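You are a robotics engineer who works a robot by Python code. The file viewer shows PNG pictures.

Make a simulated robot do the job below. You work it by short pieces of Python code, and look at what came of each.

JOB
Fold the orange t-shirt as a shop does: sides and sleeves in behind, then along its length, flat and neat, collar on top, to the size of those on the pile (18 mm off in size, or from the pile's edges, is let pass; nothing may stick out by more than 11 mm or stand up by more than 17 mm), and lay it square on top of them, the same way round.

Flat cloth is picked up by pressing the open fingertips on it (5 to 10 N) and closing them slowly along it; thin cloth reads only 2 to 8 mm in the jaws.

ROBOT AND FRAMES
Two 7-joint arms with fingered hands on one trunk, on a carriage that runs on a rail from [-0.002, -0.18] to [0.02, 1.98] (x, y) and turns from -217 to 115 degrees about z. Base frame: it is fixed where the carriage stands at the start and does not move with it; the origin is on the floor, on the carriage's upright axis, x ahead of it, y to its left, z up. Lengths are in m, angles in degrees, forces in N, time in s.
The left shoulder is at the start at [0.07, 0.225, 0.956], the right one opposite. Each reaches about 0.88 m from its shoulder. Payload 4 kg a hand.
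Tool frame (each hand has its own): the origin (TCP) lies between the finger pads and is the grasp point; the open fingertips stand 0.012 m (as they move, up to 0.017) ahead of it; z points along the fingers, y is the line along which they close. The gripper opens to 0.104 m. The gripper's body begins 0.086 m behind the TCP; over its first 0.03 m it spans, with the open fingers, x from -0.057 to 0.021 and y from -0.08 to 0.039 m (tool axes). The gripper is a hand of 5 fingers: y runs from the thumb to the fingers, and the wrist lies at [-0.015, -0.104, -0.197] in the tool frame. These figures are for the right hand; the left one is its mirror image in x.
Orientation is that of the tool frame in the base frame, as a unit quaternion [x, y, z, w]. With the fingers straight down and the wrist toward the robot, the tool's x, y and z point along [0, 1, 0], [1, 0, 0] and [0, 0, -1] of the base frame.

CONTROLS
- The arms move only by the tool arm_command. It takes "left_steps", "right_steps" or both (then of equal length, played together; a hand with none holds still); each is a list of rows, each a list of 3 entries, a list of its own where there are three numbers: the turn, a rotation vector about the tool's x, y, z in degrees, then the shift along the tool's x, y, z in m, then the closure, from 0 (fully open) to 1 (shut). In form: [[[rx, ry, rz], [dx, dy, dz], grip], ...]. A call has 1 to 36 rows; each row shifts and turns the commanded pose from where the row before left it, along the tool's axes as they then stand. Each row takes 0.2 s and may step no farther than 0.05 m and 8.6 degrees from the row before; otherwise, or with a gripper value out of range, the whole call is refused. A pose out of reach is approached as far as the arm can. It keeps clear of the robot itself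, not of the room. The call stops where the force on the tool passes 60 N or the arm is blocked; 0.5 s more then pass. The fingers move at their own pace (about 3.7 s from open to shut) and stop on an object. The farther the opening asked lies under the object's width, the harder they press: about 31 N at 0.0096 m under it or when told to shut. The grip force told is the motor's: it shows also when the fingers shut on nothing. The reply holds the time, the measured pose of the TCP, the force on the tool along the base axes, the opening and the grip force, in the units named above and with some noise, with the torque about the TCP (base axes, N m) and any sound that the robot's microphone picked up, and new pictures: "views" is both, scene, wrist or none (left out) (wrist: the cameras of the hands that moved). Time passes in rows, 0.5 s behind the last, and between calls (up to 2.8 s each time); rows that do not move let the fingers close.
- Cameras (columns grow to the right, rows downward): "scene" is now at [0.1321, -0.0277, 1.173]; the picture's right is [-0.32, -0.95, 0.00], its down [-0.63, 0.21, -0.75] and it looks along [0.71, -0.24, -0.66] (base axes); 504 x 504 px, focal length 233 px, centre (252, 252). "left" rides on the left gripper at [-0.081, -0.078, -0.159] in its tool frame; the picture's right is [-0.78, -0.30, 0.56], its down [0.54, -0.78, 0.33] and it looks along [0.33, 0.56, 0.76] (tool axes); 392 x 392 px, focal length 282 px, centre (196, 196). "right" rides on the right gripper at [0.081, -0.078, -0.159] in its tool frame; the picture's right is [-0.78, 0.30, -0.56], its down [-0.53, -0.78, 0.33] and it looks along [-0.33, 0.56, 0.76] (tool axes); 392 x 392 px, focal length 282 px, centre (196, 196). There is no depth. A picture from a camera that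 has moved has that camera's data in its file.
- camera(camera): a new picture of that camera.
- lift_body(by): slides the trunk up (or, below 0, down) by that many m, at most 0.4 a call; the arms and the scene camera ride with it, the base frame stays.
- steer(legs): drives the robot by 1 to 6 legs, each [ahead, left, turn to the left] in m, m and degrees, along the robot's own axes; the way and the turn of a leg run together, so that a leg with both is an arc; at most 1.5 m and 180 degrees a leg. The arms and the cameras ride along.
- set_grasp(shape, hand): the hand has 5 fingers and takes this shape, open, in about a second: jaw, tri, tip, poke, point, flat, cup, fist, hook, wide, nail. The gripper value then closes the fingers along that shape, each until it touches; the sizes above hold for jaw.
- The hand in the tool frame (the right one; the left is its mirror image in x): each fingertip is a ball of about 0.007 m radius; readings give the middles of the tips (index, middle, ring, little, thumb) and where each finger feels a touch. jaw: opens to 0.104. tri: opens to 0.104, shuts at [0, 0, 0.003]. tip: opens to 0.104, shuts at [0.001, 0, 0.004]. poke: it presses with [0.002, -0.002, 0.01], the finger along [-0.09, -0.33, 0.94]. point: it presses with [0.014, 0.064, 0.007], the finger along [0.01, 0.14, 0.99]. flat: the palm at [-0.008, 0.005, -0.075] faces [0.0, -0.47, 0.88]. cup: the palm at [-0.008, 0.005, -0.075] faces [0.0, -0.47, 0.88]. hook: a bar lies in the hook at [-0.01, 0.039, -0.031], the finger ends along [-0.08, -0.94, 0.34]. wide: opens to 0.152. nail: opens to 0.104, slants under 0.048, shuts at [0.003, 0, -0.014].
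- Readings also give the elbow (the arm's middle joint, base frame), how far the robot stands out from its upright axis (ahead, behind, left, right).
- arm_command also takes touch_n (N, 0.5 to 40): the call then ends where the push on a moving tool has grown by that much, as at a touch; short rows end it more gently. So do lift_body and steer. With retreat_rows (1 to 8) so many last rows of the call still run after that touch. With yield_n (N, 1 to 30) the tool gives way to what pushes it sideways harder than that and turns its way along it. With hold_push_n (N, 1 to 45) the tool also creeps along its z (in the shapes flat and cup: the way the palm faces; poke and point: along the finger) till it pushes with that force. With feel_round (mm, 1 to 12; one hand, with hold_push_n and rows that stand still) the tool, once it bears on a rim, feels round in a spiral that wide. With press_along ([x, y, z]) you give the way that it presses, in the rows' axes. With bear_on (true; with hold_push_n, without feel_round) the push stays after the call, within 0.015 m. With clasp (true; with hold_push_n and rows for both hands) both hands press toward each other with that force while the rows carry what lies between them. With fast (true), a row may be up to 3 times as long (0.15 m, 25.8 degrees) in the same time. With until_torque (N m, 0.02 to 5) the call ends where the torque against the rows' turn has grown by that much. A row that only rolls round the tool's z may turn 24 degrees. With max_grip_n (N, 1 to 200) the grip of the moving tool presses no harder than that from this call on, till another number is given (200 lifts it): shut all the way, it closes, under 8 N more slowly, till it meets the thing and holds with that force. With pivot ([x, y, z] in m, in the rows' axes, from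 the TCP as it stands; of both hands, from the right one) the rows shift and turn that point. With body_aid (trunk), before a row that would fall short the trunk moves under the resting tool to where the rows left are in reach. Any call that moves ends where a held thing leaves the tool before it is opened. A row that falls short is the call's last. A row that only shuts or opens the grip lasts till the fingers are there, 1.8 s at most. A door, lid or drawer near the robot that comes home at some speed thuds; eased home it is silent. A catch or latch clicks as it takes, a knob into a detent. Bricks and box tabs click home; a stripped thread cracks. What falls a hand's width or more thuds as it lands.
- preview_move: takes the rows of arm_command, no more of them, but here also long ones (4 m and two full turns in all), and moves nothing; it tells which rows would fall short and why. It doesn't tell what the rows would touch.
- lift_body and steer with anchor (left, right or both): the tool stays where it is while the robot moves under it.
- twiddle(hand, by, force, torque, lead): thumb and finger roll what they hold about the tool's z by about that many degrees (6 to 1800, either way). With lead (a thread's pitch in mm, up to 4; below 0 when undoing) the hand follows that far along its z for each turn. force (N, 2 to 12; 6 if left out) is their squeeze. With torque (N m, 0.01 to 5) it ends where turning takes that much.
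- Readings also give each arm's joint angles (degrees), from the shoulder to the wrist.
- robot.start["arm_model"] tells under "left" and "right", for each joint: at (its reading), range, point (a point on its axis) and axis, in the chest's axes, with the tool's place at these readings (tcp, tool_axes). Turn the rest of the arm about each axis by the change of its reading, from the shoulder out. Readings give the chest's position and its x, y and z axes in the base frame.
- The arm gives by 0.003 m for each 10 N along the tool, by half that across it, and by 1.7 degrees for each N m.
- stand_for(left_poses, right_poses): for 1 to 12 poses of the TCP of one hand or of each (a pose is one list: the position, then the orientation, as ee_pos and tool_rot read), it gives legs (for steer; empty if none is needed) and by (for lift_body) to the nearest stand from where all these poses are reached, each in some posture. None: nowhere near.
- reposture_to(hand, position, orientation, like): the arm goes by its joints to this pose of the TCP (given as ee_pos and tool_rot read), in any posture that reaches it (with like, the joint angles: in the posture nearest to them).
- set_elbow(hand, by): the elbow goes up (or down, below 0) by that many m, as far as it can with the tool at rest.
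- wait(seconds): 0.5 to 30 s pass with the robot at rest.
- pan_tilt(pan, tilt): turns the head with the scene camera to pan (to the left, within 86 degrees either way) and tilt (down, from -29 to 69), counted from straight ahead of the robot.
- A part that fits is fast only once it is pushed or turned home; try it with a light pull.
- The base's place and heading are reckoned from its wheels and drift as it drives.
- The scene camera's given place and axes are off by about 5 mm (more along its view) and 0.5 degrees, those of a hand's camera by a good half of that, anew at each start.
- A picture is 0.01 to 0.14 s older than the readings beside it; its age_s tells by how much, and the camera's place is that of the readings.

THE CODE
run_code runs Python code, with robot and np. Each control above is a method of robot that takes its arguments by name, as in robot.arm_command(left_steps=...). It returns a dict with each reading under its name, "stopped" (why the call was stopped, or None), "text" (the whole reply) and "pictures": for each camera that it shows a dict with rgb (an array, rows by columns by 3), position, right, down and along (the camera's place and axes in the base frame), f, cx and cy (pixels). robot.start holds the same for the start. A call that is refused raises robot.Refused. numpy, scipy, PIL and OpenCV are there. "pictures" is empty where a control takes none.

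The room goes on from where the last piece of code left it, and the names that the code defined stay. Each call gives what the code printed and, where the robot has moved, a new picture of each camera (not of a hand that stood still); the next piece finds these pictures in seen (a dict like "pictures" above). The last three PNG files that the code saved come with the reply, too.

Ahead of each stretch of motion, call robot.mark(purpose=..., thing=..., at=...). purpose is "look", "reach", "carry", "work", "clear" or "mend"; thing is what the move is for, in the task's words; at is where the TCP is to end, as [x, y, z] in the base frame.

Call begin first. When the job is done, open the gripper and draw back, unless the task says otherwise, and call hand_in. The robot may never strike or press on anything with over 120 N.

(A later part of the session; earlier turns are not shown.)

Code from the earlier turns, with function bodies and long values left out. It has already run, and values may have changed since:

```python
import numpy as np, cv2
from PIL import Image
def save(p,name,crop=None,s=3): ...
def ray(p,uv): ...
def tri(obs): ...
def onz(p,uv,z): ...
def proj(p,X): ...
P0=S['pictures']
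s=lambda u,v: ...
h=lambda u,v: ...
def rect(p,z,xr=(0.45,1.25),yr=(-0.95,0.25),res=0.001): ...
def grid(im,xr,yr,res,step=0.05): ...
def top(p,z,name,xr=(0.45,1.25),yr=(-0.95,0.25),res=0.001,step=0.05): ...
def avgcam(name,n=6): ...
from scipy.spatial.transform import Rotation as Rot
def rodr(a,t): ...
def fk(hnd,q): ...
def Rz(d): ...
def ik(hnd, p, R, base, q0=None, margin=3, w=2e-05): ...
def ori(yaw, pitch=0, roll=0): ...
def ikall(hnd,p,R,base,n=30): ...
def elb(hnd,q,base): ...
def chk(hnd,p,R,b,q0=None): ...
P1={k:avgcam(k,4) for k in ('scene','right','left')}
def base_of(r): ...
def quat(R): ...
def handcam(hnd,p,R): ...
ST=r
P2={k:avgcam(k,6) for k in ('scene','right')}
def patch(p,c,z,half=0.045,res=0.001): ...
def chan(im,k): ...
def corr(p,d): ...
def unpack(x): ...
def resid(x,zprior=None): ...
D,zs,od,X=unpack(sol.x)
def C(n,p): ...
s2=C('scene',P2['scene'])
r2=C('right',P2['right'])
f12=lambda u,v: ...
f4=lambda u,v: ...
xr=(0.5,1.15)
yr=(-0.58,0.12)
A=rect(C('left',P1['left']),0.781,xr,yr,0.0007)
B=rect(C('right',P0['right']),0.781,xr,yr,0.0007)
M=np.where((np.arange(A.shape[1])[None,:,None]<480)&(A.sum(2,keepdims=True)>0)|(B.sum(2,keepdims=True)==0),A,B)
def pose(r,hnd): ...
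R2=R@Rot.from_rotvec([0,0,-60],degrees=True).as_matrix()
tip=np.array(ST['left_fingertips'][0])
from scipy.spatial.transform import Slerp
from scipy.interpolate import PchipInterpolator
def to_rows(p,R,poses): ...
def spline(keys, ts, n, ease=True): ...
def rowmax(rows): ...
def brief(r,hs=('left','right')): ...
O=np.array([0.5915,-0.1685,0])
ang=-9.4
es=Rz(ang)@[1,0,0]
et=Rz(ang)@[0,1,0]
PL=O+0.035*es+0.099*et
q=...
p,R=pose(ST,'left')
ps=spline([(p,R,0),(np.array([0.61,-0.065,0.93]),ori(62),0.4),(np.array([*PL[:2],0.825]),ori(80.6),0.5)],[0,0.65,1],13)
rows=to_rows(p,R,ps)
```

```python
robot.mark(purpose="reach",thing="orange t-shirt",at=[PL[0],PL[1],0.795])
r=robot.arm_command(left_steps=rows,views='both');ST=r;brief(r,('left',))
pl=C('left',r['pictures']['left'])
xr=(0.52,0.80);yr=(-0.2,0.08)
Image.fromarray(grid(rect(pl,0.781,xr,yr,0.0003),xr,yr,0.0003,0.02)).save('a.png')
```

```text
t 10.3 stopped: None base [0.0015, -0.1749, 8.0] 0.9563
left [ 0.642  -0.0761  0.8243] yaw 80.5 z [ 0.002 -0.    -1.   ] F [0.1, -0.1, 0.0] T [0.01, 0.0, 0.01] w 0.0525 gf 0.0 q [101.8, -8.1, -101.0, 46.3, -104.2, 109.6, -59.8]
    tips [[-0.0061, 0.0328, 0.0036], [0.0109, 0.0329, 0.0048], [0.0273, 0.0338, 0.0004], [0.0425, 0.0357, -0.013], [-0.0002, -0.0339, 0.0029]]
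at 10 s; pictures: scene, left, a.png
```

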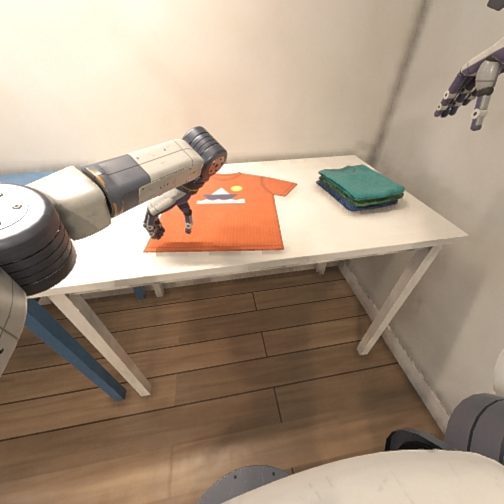

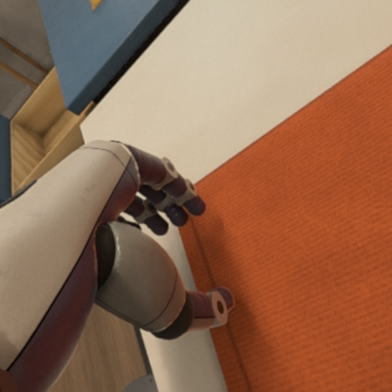

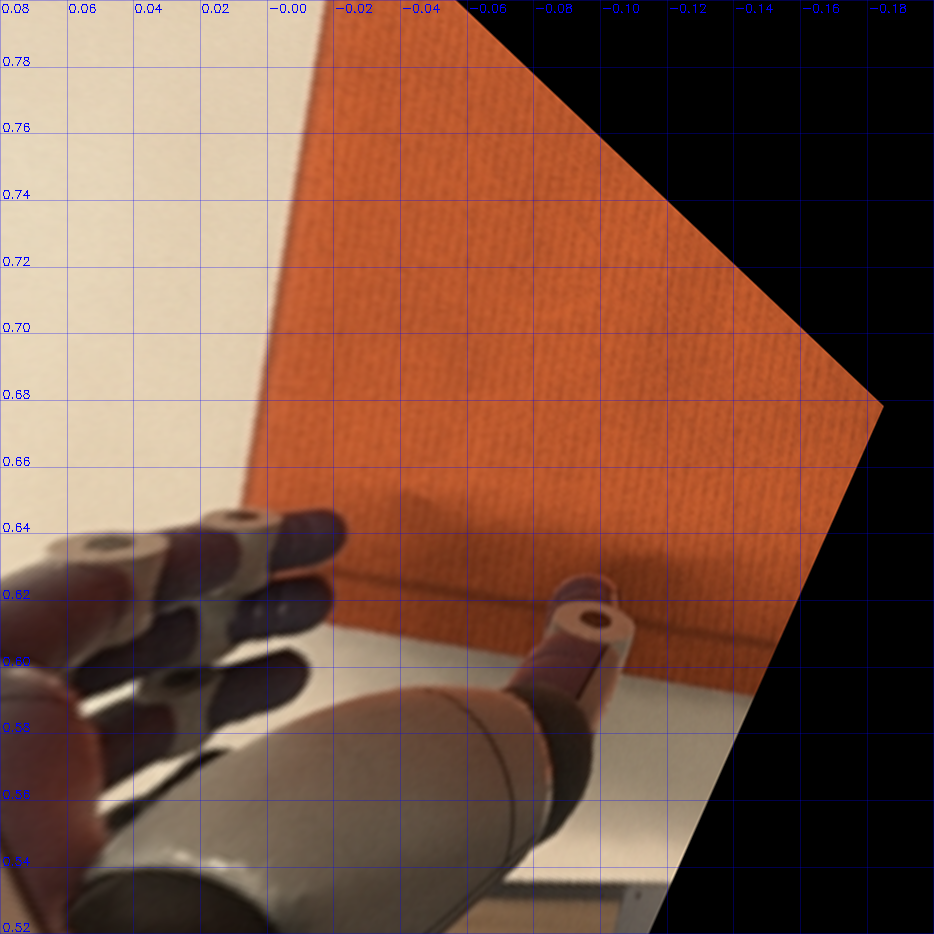

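```python
rows=[[[0,0,0],[0,0,d],0.5] for d in (0.012,0.010,0.005,0.004,0.004,0.004,0.003)]
r=robot.arm_command(left_steps=rows,touch_n=3,views='wrist');ST=r;print(r['text'])
```

```text
clock: 12.6
left_ee_pos: [0.6417, -0.0765, 0.7935]
left_tool_rot: [0.083, 0.997, 0.0, 0.001]
left_wrist_force: [0.4, -0.2, 1.3]
left_wrist_torque: [0.05, 0.01, 0.02]
left_width: 0.0516
left_grasp_force: 0.1
left_shape: jaw
left_fingertips: [[-0.0061, 0.0328, 0.0036], [0.0109, 0.0329, 0.0048], [0.0273, 0.0338, 0.0004], [0.0425, 0.0357, -0.013], [-0.0002, -0.0339, 0.0029]]
left_joint angles: [99.2, -7.7, -102.2, 47.6, -104.9, 107.7, -57.6]
left_elbow: [0.373, 0.0389, 1.005]
right_ee_pos: [0.6, -0.7154, 1.0602]
right_tool_rot: [0.776, 0.631, 0.0, 0.0]
right_wrist_force: [0.1, 0.1, 0.1]
right_wrist_torque: [-0.02, 0.02, -0.01]
right_width: 0.1038
right_grasp_force: 0.1
right_shape: jaw
right_fingertips: [[0.0067, 0.0584, 0.0029], [-0.0117, 0.0597, 0.0033], [-0.0281, 0.0593, 0.0], [-0.0443, 0.0573, -0.0194], [0.0007, -0.0589, 0.0022]]
right_joint angles: [122.9, 67.9, -77.1, 60.3, 72.0, -97.1, 6.3]
right_elbow: [0.262, -0.677, 1.039]
left joints allow a turn about the tool's z of: [120.0, -20.0]
trunk travel left (down, up): [-0.451, 0.489]
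robot x, y, heading: [0.0015, -0.1749, 8.0]
stands out: [0.68, 0.23, 2.37, 0.69]
chest position: [-0.0016, -0.1762, 0.9563]
chest axes: [[0.99, 0.1409, 0.0005], [-0.1409, 0.99, 0.0], [-0.0005, -0.0001, 1.0]]
head pan, tilt: [-18.7, 41.5]
stopped in row 6 (left hand): the force on the tool changed by as much as was asked; the commanded pose now lies on the row's line, as far along as the tool got
at 13 s; pictures: scene, left
```

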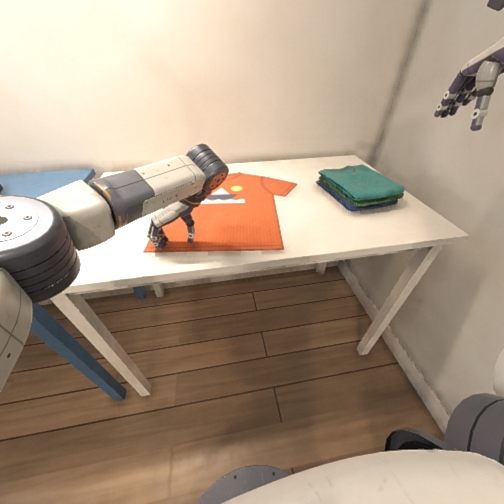

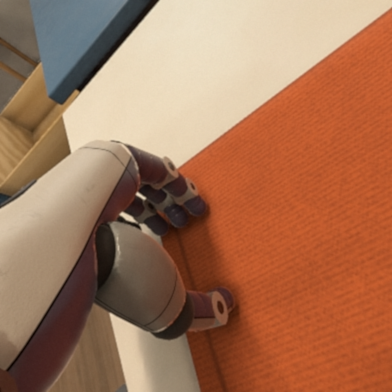

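```python
robot.mark(purpose="work",thing="orange t-shirt",at=[PL[0],PL[1],0.791])
rows=[[[-1.2,0,0],[0,0,0.001],0.5]]+[[[0,0,0],[0,0,0],0.5]]*3
r=robot.arm_command(left_steps=rows,hold_push_n=8,views='none');ST=r;print('\n'.join(l for l in r['text'].split('\n') if not l.startswith('right')))
```

```text
clock: 13.9
left_ee_pos: [0.6416, -0.0765, 0.7929]
left_tool_rot: [0.082, 0.997, 0.008, 0.003]
left_wrist_force: [0.0, -0.3, 8.2]
left_mean force: [0.56, -0.52, 6.79]
left_wrist_torque: [-0.16, 0.05, 0.03]
left_width: 0.0519
left_grasp_force: 0.1
left_shape: jaw
left_fingertips: [[-0.0061, 0.0328, 0.0036], [0.0109, 0.0329, 0.0048], [0.0273, 0.0338, 0.0004], [0.0425, 0.0357, -0.013], [-0.0002, -0.0339, 0.0029]]
left_joint angles: [99.1, -8.1, -102.6, 47.4, -105.3, 107.8, -57.4]
left_elbow: [0.373, 0.036, 1.005]
left joints allow a turn about the tool's z of: [120.0, -20.0]
trunk travel left (down, up): [-0.451, 0.489]
robot x, y, heading: [0.0015, -0.1749, 8.0]
stands out: [0.68, 0.23, 2.37, 0.69]
chest position: [-0.002, -0.1762, 0.9563]
chest axes: [[0.99, 0.141, 0.001], [-0.141, 0.99, 0.0], [-0.001, -0.0001, 1.0]]
head pan, tilt: [-18.7, 41.5]
at 14 s; pictures: scene
```

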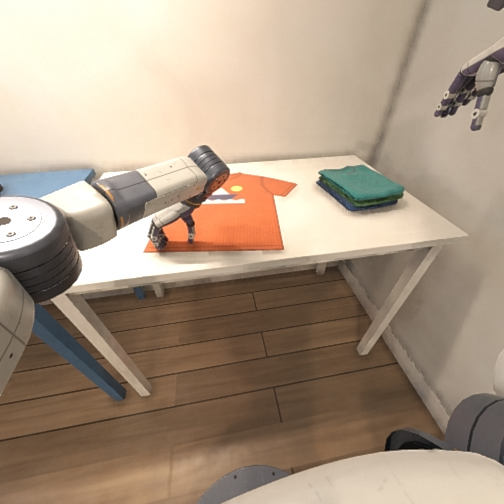

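```python
rows=[[[0.4,0,0],[0,0,0],0.5]]+[[[0,0,0],[0,0,0],float(g)] for g in np.linspace(0.5,1,11)[1:]]+[[[0,0,0],[0,0,0],1.0]]
r=robot.arm_command(left_steps=rows,hold_push_n=8,views='both');ST=r;print('\n'.join(l for l in r['text'].split('\n') if not l.startswith('right')))
save(r['pictures']['left'],'a.png',(80,100,392,392),3)
save(r['pictures']['scene'],'b.png',(120,150,320,270),6)
```

```text
clock: 18.9
left_ee_pos: [0.6427, -0.0761, 0.7917]
left_tool_rot: [0.082, 0.997, 0.01, 0.003]
left_wrist_force: [2.6, -0.9, 9.3]
left_mean force: [0.57, 0.32, 7.78]
left_wrist_torque: [0.15, -0.05, -0.02]
left_width: 0.0081
left_grasp_force: 30.9
left_shape: jaw
left_fingertips: [[-0.0015, 0.0125, 0.003], [0.0095, 0.0103, 0.002], [0.0278, 0.0074, 0.0004], [0.042, 0.0098, -0.0121], [0.0002, -0.0005, -0.0009]]
left_joint angles: [98.9, -8.4, -102.9, 46.9, -105.5, 107.8, -57.6]
left_elbow: [0.373, 0.035, 1.004]
left joints allow a turn about the tool's z of: [120.0, -20.0]
trunk travel left (down, up): [-0.451, 0.489]
robot x, y, heading: [0.0015, -0.1749, 8.0]
stands out: [0.68, 0.23, 2.37, 0.69]
chest position: [-0.002, -0.1764, 0.9563]
chest axes: [[0.99, 0.1409, 0.001], [-0.1409, 0.99, 0.0001], [-0.001, -0.0003, 1.0]]
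head pan, tilt: [-18.7, 41.5]
at 19 s; pictures: scene, left, a.png, b.png
```

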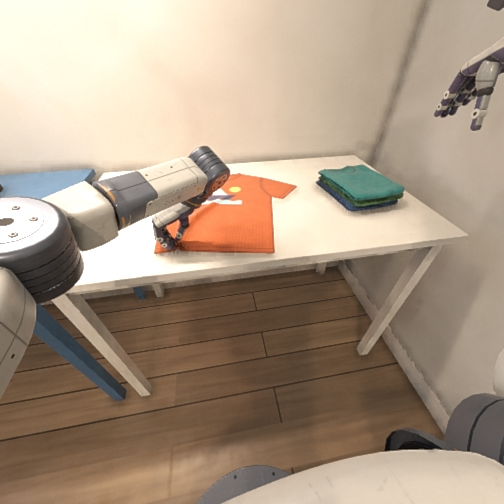

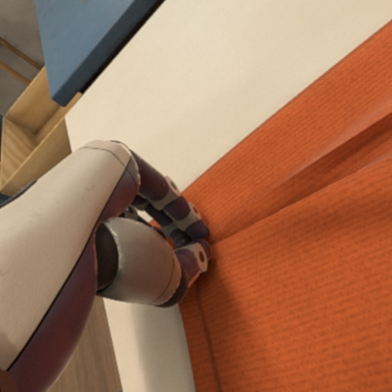

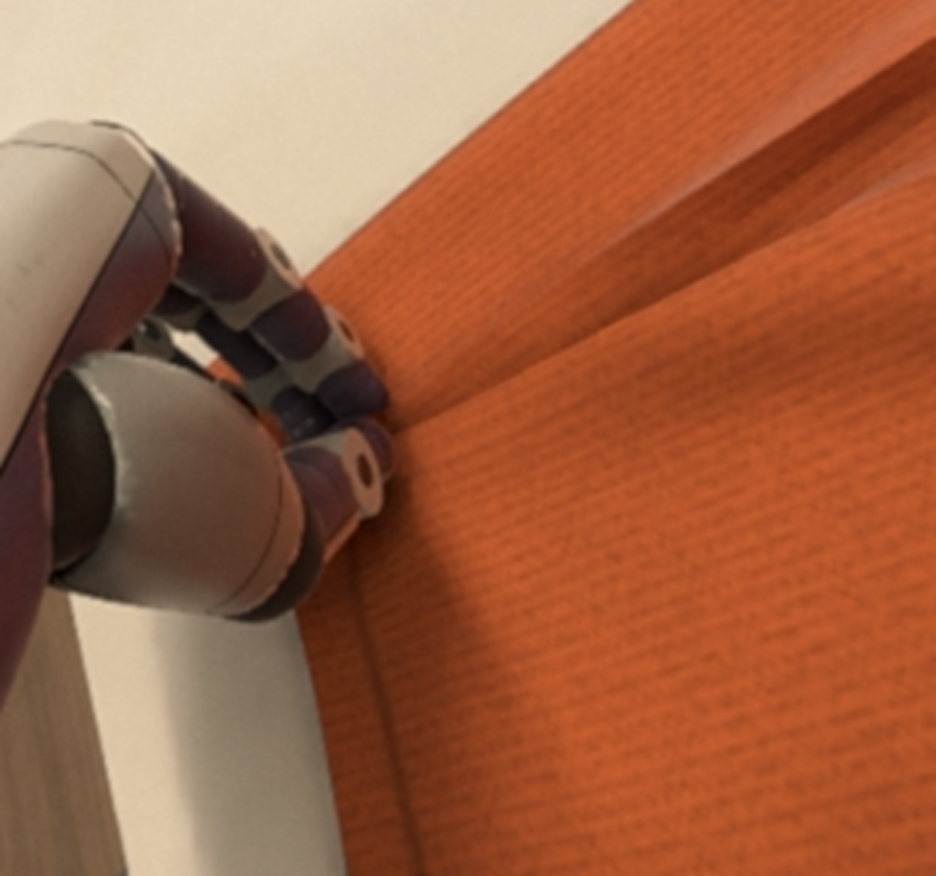

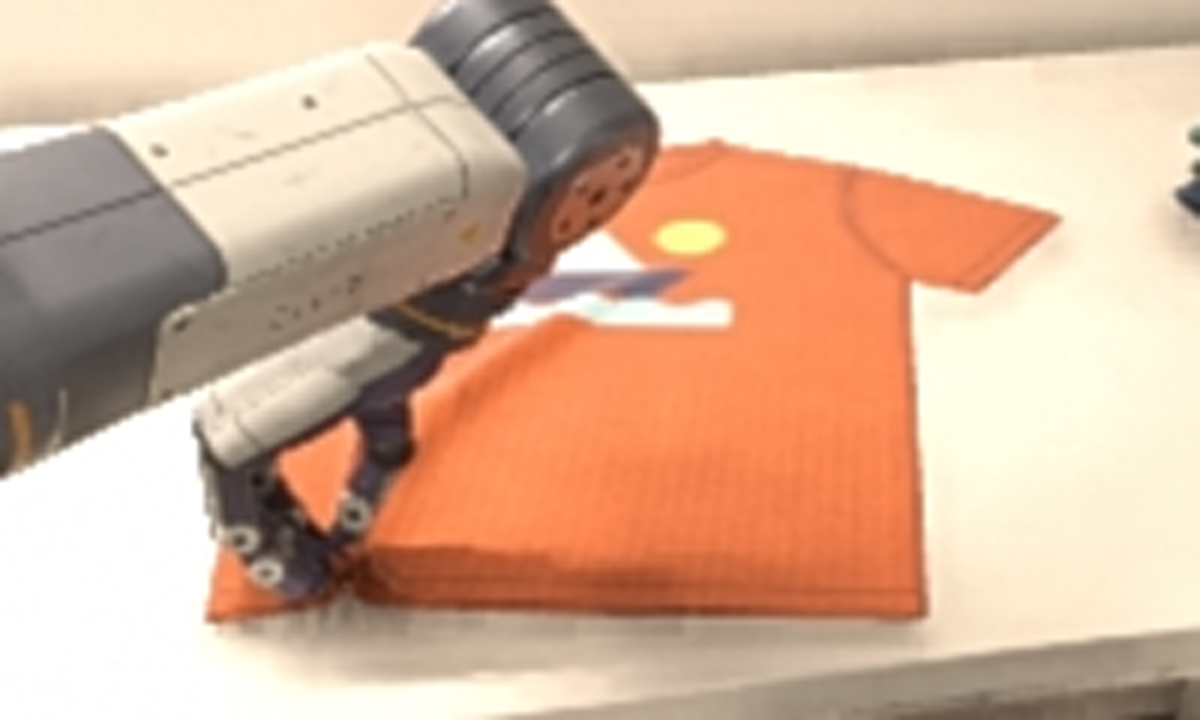

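```python
pl=C('left',avgcam('left',4));ps_=C('scene',avgcam('scene',4))
xr=(0.54,0.86);yr=(-0.22,0.08)
Image.fromarray(grid(rect(pl,0.781,xr,yr,0.0003),xr,yr,0.0003,0.02)).save('a.png')
top(ps_,0.781,'b.png',(0.5,1.15),(-0.58,0.12),0.0007)
save(pl,'c.png',(150,190,270,310),8)
```

```text
at 19 s; pictures: a.png, b.png, c.png
```

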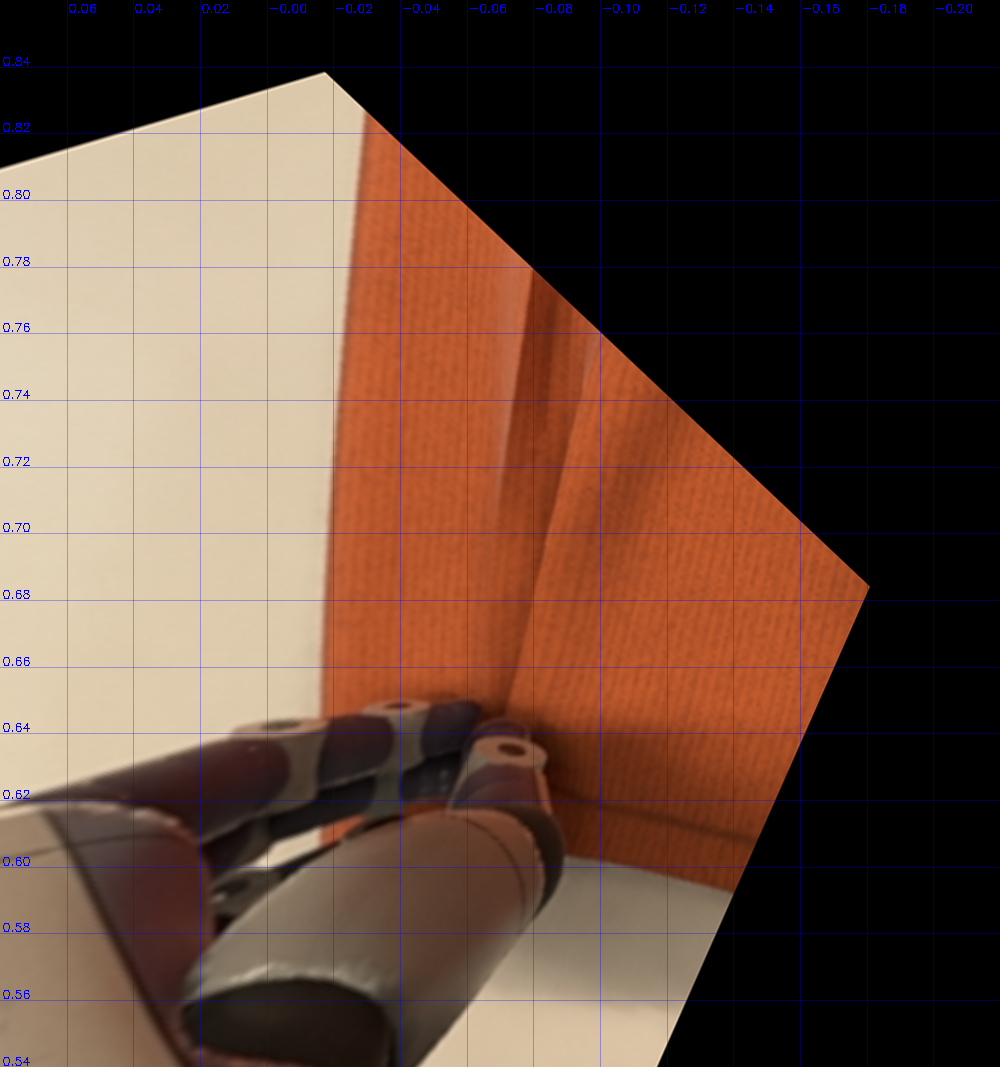

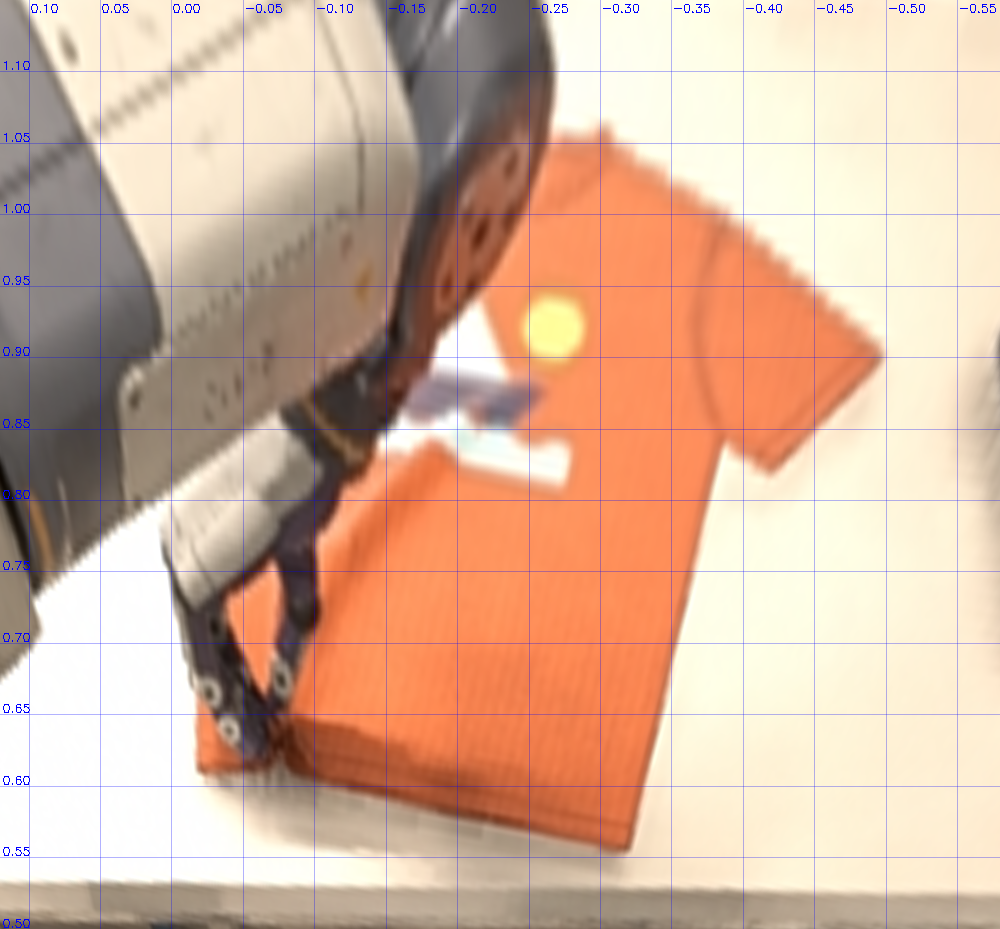

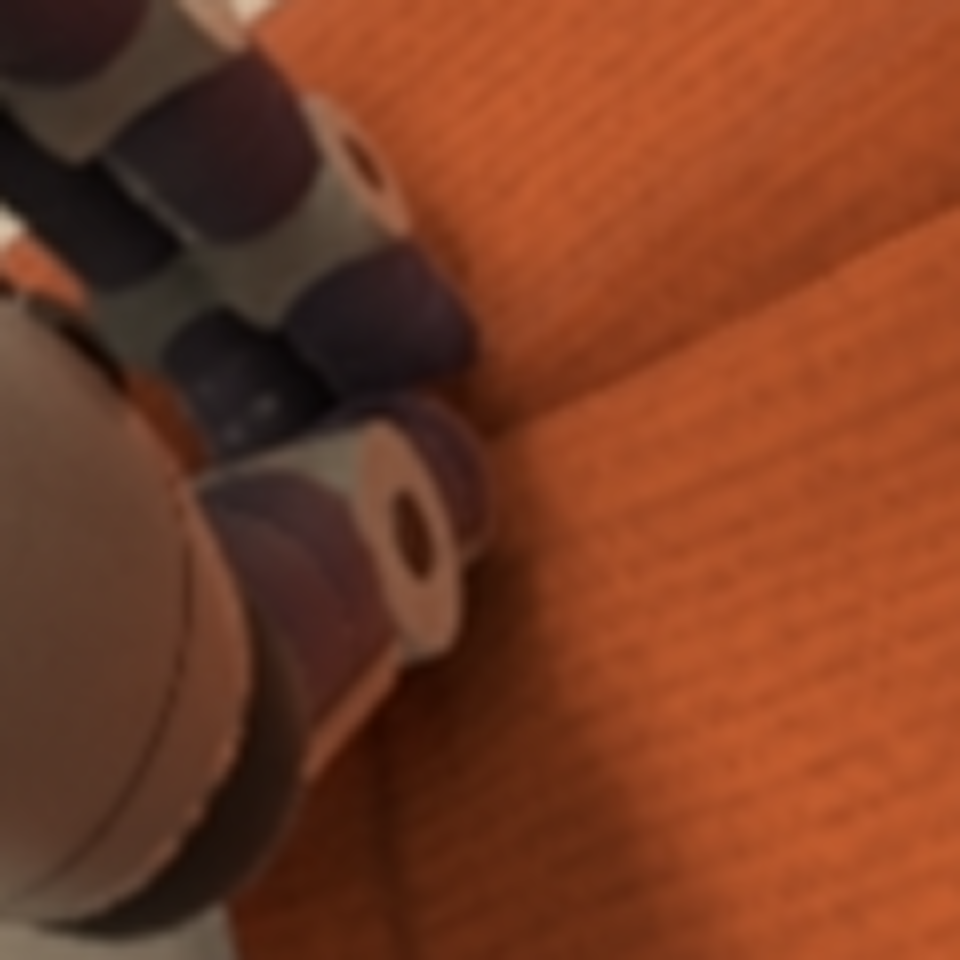

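```python
robot.mark(purpose="work",thing="orange t-shirt",at=[0.46,0.01,0.815])
p,R=pose(ST,'left');pc=p-np.array([0,0,0.002])
ps=spline([(pc,R,1),(p+[-0.005,0.002,0.018],ori(80.6),1),(p+[-0.06,0.028,0.024],ori(80),1)],[0,0.4,1],6)
rows=to_rows(pc,R,ps)
r=robot.arm_command(left_steps=rows,views='both');ST=r;brief(r,('left',))
save(r['pictures']['left'],'a.png',(80,100,392,392),3)
save(r['pictures']['scene'],'b.png',(90,150,320,300),5)
```

```text
t 20.6 stopped: None base [0.0015, -0.1749, 8.0] 0.9566
left [ 0.5827 -0.0477  0.8133] yaw 80.0 z [-0.    -0.002 -1.   ] F [0.2, -0.4, -0.4] T [0.06, -0.01, 0.02] w 0.0057 gf 31.0 q [107.0, 4.1, -106.0, 72.9, -95.0, 108.3, -45.6]
    tips [[-0.0052, 0.0127, 0.0038], [0.0112, 0.0086, 0.0018], [0.0271, 0.0064, 0.0002], [0.0415, 0.008, -0.012], [0.0001, 0.0007, -0.001]]
at 21 s; pictures: scene, left, a.png, b.png
```

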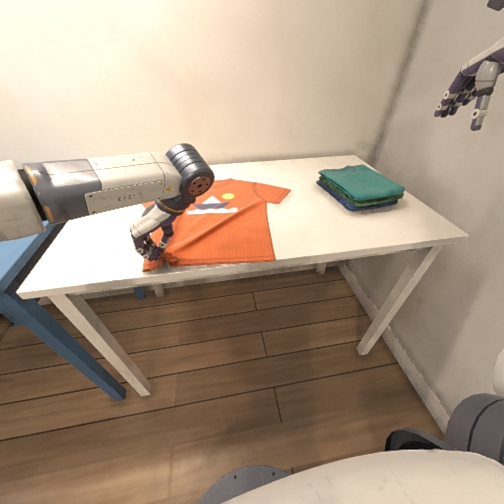

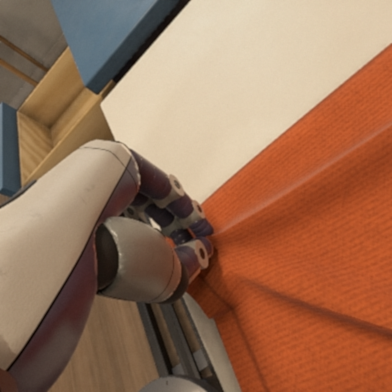

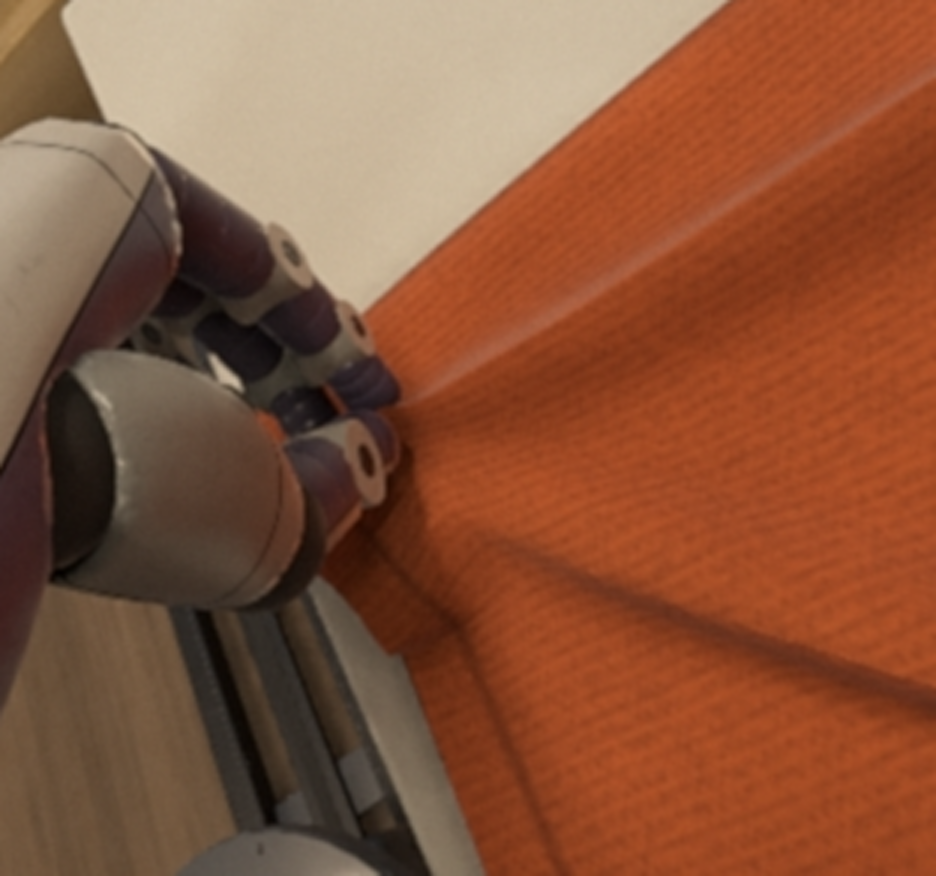

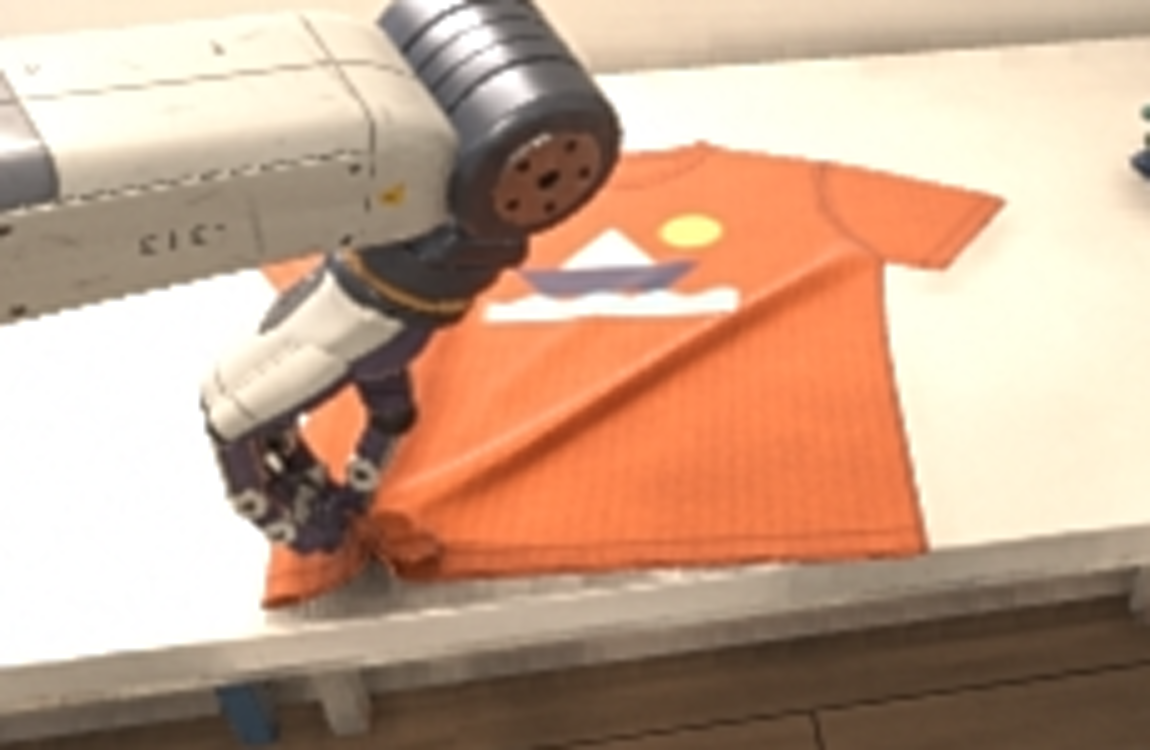

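```python
robot.mark(purpose="work",thing="orange t-shirt",at=[0.415,0.055,0.805])
p,R=pose(ST,'left')
ps=spline([(p,R,1),(np.array([0.50,0.008,0.806]),ori(79),1),(np.array([0.415,0.055,0.803]),ori(78),1)],[0,0.5,1],12)
rows=to_rows(p,R,ps);pv=robot.preview_move(left_steps=rows)['text'];print(pv)
if pv.startswith('every'):
    r=robot.arm_command(left_steps=rows,views='none');ST=r;brief(r,('left',))
    r=robot.steer(legs=[[0.028,0.10,17]],anchor='left');ST=r;brief(r)
    ps_=C('scene',avgcam('scene',4));top(ps_,0.781,'b.png',(0.35,1.05),(-0.45,0.3),0.0007)
```

```text
every row is in reach
left fingertips at the last pose, as now bent (base frame): [[0.422, 0.067, 0.8], [0.405, 0.066, 0.802], [0.389, 0.067, 0.804], [0.375, 0.072, 0.816], [0.414, 0.056, 0.805]]
t 23.7 stopped: None base [0.0015, -0.1749, 8.0] 0.9563
left [0.4142 0.055  0.8036] yaw 78.3 z [-0.008 -0.001 -1.   ] F [0.4, -0.4, -0.2] T [0.05, 0.03, 0.03] w 0.0057 gf 30.7 q [123.0, 28.2, -117.3, 120.9, -85.4, 100.7, -26.8]
    tips [[-0.0052, 0.0127, 0.0038], [0.0112, 0.0086, 0.0018], [0.0271, 0.0064, 0.0002], [0.0415, 0.008, -0.012], [0.0001, 0.0007, -0.001]]
t 27.2 stopped: None base [-0.0013, -0.0715, 25.3] 0.9558
left [0.4129 0.0571 0.8036] yaw 78.5 z [-0.004 -0.004 -1.   ] F [0.3, -0.3, -0.3] T [0.05, 0.01, 0.02] w 0.0057 gf 31.4 q [118.2, -6.5, -106.2, 98.5, -81.5, 100.8, -29.6]
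    tips [[-0.0052, 0.0127, 0.0038], [0.0112, 0.0086, 0.0018], [0.0271, 0.0064, 0.0002], [0.0415, 0.008, -0.012], [0.0001, 0.0007, -0.001]]
right [ 0.7353 -0.4079  1.0603] yaw 5.6 z [ 0.  0. -1.] F [0.1, -0.1, 0.1] T [0.0, 0.02, 0.01] w 0.1038 gf 0.0 q [123.0, 67.7, -77.0, 60.0, 72.0, -97.0, 6.2]
    tips [[0.0067, 0.0584, 0.0029], [-0.0117, 0.0597, 0.0033], [-0.0281, 0.0593, 0.0], [-0.0443, 0.0573, -0.0194], [0.0007, -0.0589, 0.0022]]
at 27 s; pictures: scene, right, left, b.png
```

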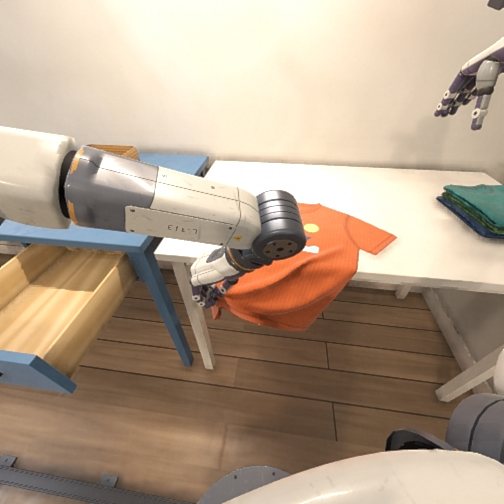

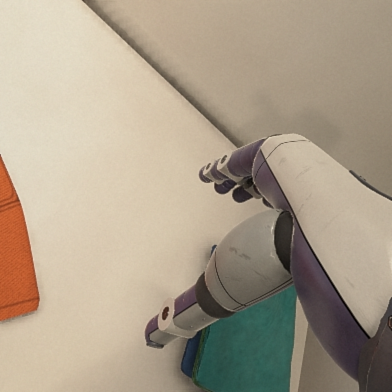

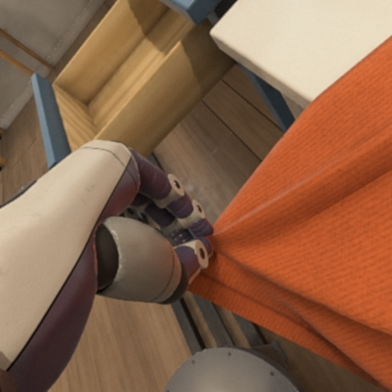

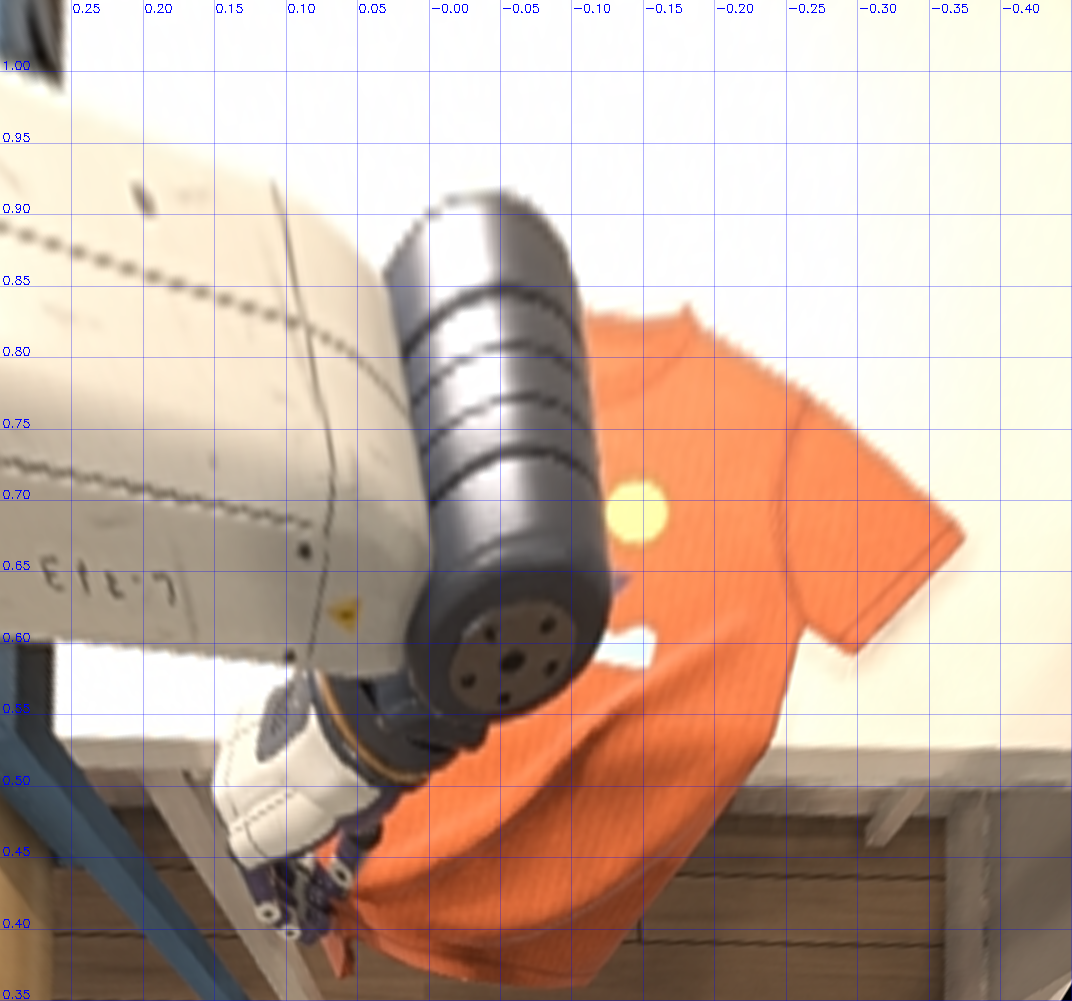

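```python
p,R=pose(ST,'right')
PR=np.array([0.801,-0.014,0])
ps=spline([(p,R,0),(np.array([0.785,-0.16,0.96]),ori(50),0.4),(np.array([*PR[:2],0.86]),ori(79),0.5)],[0,0.6,1],15)
rows=to_rows(p,R,ps);print(rowmax(rows));pv=robot.preview_move(right_steps=rows)['text'];print(pv)
if pv.startswith('every'):
    robot.mark(purpose="reach",thing="orange t-shirt",at=[PR[0],PR[1],0.793])
    r=robot.arm_command(right_steps=rows,views='both');ST=r;brief(r)
    pr=C('right',avgcam('right',4));top(pr,0.781,'a.png',(0.55,0.95),(-0.2,0.25),0.0004,0.02)
```

```text
(np.float64(6.2), np.float64(0.037))
every row is in reach
right fingertips at the last pose, as now bent (base frame): [[0.806, 0.044, 0.856], [0.823, 0.042, 0.855], [0.84, 0.038, 0.859], [0.854, 0.034, 0.878], [0.79, -0.072, 0.857]]
t 30.8 stopped: None base [-0.0013, -0.0715, 25.3] 0.9565
left [0.4129 0.0567 0.8038] yaw 78.5 z [-0.004 -0.002 -1.   ] F [0.4, -0.3, -0.4] T [0.04, 0.04, 0.03] w 0.0057 gf 30.5 q [118.1, -6.6, -106.3, 98.5, -81.6, 100.8, -29.5]
    tips [[-0.0052, 0.0127, 0.0038], [0.0112, 0.0086, 0.0018], [0.0271, 0.0064, 0.0002], [0.0415, 0.008, -0.012], [0.0001, 0.0007, -0.001]]
right [ 0.8007 -0.0144  0.8594] yaw 79.0 z [ 0.002 -0.    -1.   ] F [-0.2, -0.3, 0.0] T [0.03, -0.01, -0.01] w 0.0525 gf 0.0 q [95.0, 23.6, -67.6, 21.2, 99.3, -82.1, -56.0]
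    tips [[0.0061, 0.033, 0.004], [-0.0115, 0.0342, 0.0047], [-0.0269, 0.0347, -0.0004], [-0.0421, 0.0363, -0.0117], [-0.0002, -0.0341, 0.0032]]
at 31 s; pictures: scene, right, a.png
```

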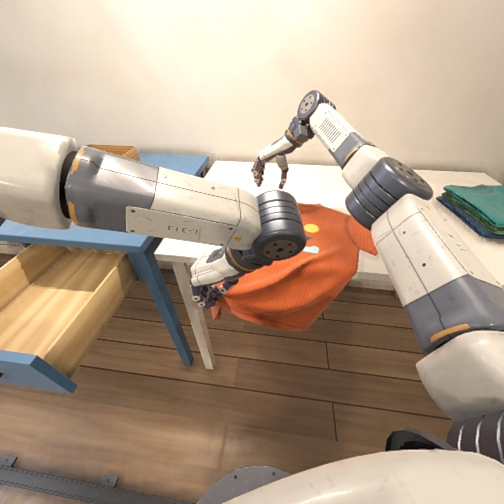

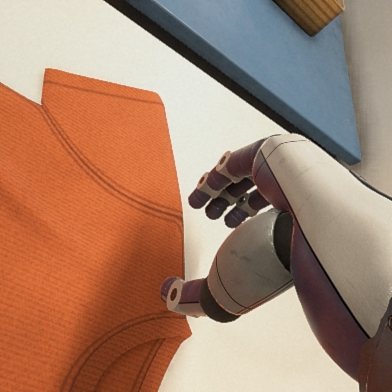

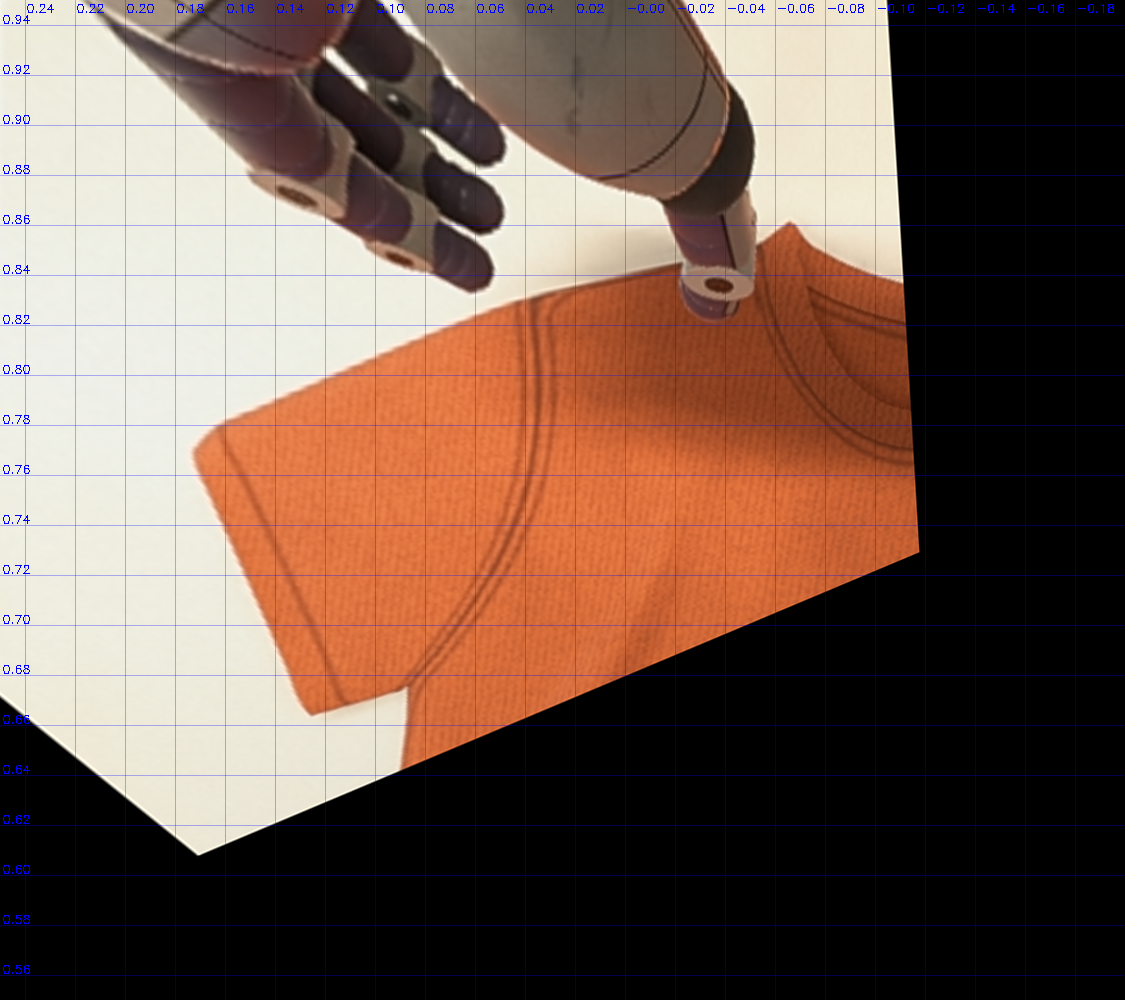

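```python
def go(left=None,right=None,check=True,**kw):
    global ST
    a={}
    if left is not None: a['left_steps']=to_rows(*pose(ST,'left'),left)
    if right is not None: a['right_steps']=to_rows(*pose(ST,'right'),right)
    if check:
        pv=robot.preview_move(**a)['text']
        if not pv.startswith('every'): print(pv);raise RuntimeError('short')
    kw.setdefault('views','both')
    ST=robot.arm_command(**a,**kw);return ST
def cur(hnd,g): return (*pose(ST,hnd),g)
def pinch(hands,g0,force=8,n=10,wait=4):
    global ST
    rows=[[[0,0,0],[0,0,0],g0]]*wait+[[[0,0,0],[0,0,0],float(g)] for g in np.linspace(g0,1,n+1)[1:]]+[[[0,0,0],[0,0,0],1.0]]
    ST=robot.arm_command(**{hnd+'_steps':rows for hnd in hands},hold_push_n=force,views='both');return ST
tgt=np.array([0.803,-0.015,0.7945])
r=go(right=spline([cur('right',.5),(tgt,ori(80,0.6),.5)],[0,1],5),views='none');brief(r,('right',))
robot.mark(purpose="work",thing="orange t-shirt",at=[0.803,-0.015,0.792])
r=pinch(['right'],0.5);brief(r)
pr=C('right',avgcam('right',3));top(pr,0.781,'a.png',(0.6,0.92),(-0.14,0.2),0.0004,0.02)
```

```text
t 32.9 stopped: None base [-0.0013, -0.0715, 25.3] 0.9565
right [ 0.8027 -0.0146  0.7946] yaw 80.2 z [ 0.001  0.006 -1.   ] F [0.0, 0.1, 0.2] T [-0.02, -0.01, 0.0] w 0.0522 gf 0.1 q [88.0, 25.5, -65.3, 24.8, 99.0, -77.7, -58.6]
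    tips [[0.0061, 0.033, 0.004], [-0.0109, 0.0327, 0.0038], [-0.0269, 0.0347, -0.0004], [-0.0421, 0.0363, -0.0117], [-0.0002, -0.0341, 0.0032]]
t 37.6 stopped: None base [-0.0013, -0.0715, 25.3] 0.9566
left [0.4122 0.0569 0.8042] yaw 78.5 z [-0.002 -0.004 -1.   ] F [0.4, -0.2, -0.2] T [0.03, 0.03, 0.02] w 0.0057 gf 31.2 q [118.1, -6.6, -106.3, 98.5, -81.6, 100.7, -29.5]
    tips [[-0.0052, 0.0127, 0.0038], [0.0112, 0.0086, 0.0018], [0.0271, 0.0064, 0.0002], [0.0415, 0.008, -0.012], [0.0001, 0.0007, -0.001]]
right [ 0.8032 -0.0139  0.793 ] yaw 80.1 z [ 0.005  0.016 -1.   ] F [2.3, 0.2, 9.7] T [0.13, 0.0, -0.06] w 0.0081 gf 30.9 q [87.5, 25.6, -64.8, 25.1, 99.0, -77.1, -58.8]
    tips [[0.0076, 0.0132, 0.0045], [-0.0112, 0.0119, 0.0038], [-0.0273, 0.0076, 0.0005], [-0.0425, 0.0088, -0.0121], [0.003, -0.0018, -0.0009]]
    left_mean force [0.37, -0.23, -0.25]
    right_mean force [-0.05, 0.29, 7.27]
at 38 s; pictures: scene, right, a.png
```

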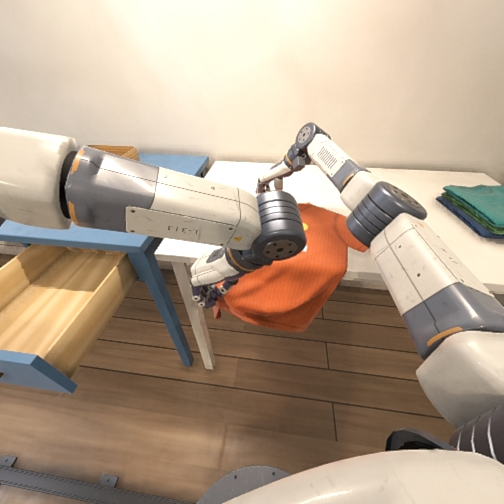

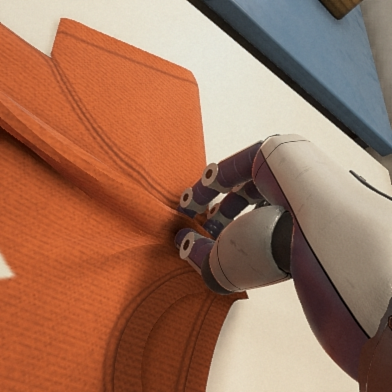

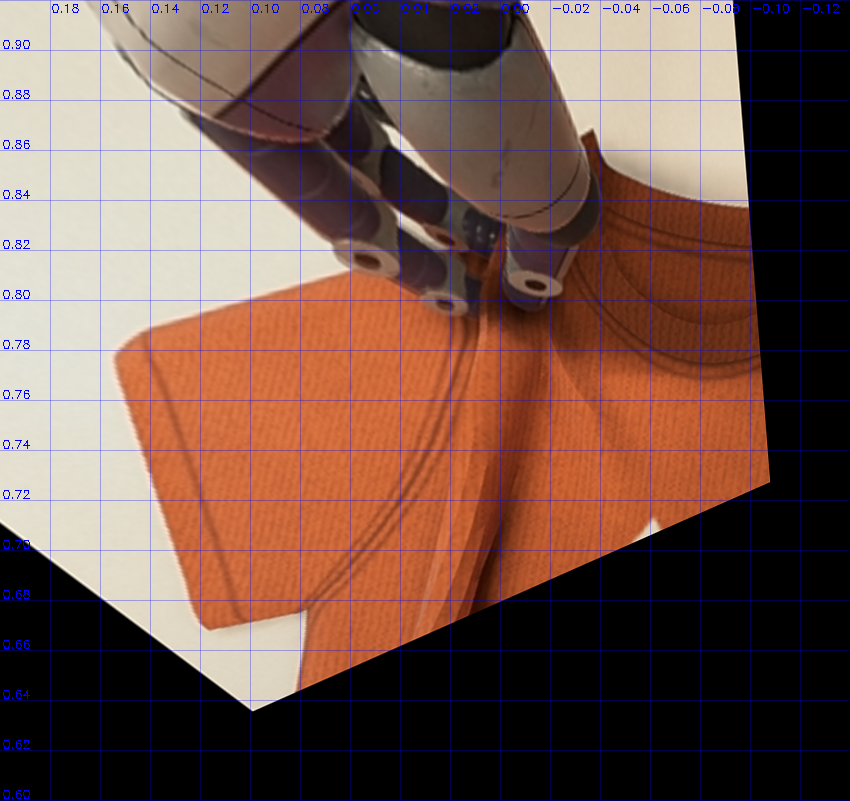

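```python
LEN=0.398
def pair(c,yaw,pitch=0,g=1,L=None,dyl=0,dyr=0):
    L=LEN if L is None else L
    u=Rz(yaw)@[0,1,0];c=np.array(c,float)
    return (c+u*L/2,ori(yaw+dyl,pitch),g),(c-u*L/2,ori(yaw+dyr,pitch),g)
def pairpath(keys,ts,n,ease=True):
    # keys rows: cx,cy,cz,yaw,pitch
    u=np.linspace(0,1,n+1)[1:]
    if ease: u=0.5*u+0.5*(3*u**2-2*u**3)
    K=PchipInterpolator(ts,np.array(keys,float))(u)
    ps=[pair(k[:3],k[3],k[4]) for k in K]
    return [a for a,_ in ps],[b for _,b in ps]
Lp,Rp=pairpath([[0.6075,0.0215,0.80,79.7,0],[0.59,0.02,0.90,74,0],[0.54,0.06,1.05,52,0],[0.475,0.11,1.15,25.3,0]],[0,0.25,0.62,1],22)
robot.mark(purpose="work",thing="orange t-shirt",at=Rp[-1][0].round(3).tolist())
r=go(Lp,Rp);brief(r)
```

```text
t 42.7 stopped: None base [-0.0013, -0.0715, 25.3] 0.9552
left [0.3916 0.2899 1.1494] yaw 25.3 z [-0.001 -0.002 -1.   ] F [0.4, -0.5, -0.4] T [0.02, 0.03, 0.01] w 0.0042 gf 30.9 q [141.9, 34.6, -94.0, 83.5, -78.2, 95.9, -131.1]
    tips [[-0.0066, 0.0116, 0.0032], [0.0127, 0.0095, 0.0027], [0.0276, 0.0047, 0.0], [0.0425, 0.0072, -0.0119], [0.0001, 0.0027, -0.0008]]
right [ 0.5616 -0.0677  1.1451] yaw 25.3 z [-0.004 -0.002 -1.   ] F [-0.1, 0.4, -0.5] T [0.01, 0.0, 0.04] w 0.0021 gf 30.8 q [130.6, 43.3, -77.2, 84.9, 91.5, -105.8, 42.3]
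    tips [[0.0052, 0.0138, 0.0052], [-0.0099, 0.0109, 0.005], [-0.0286, 0.0032, 0.0008], [-0.0427, 0.0047, -0.0117], [0.0007, -0.0004, -0.0004]]
at 43 s; pictures: scene, right, left
```

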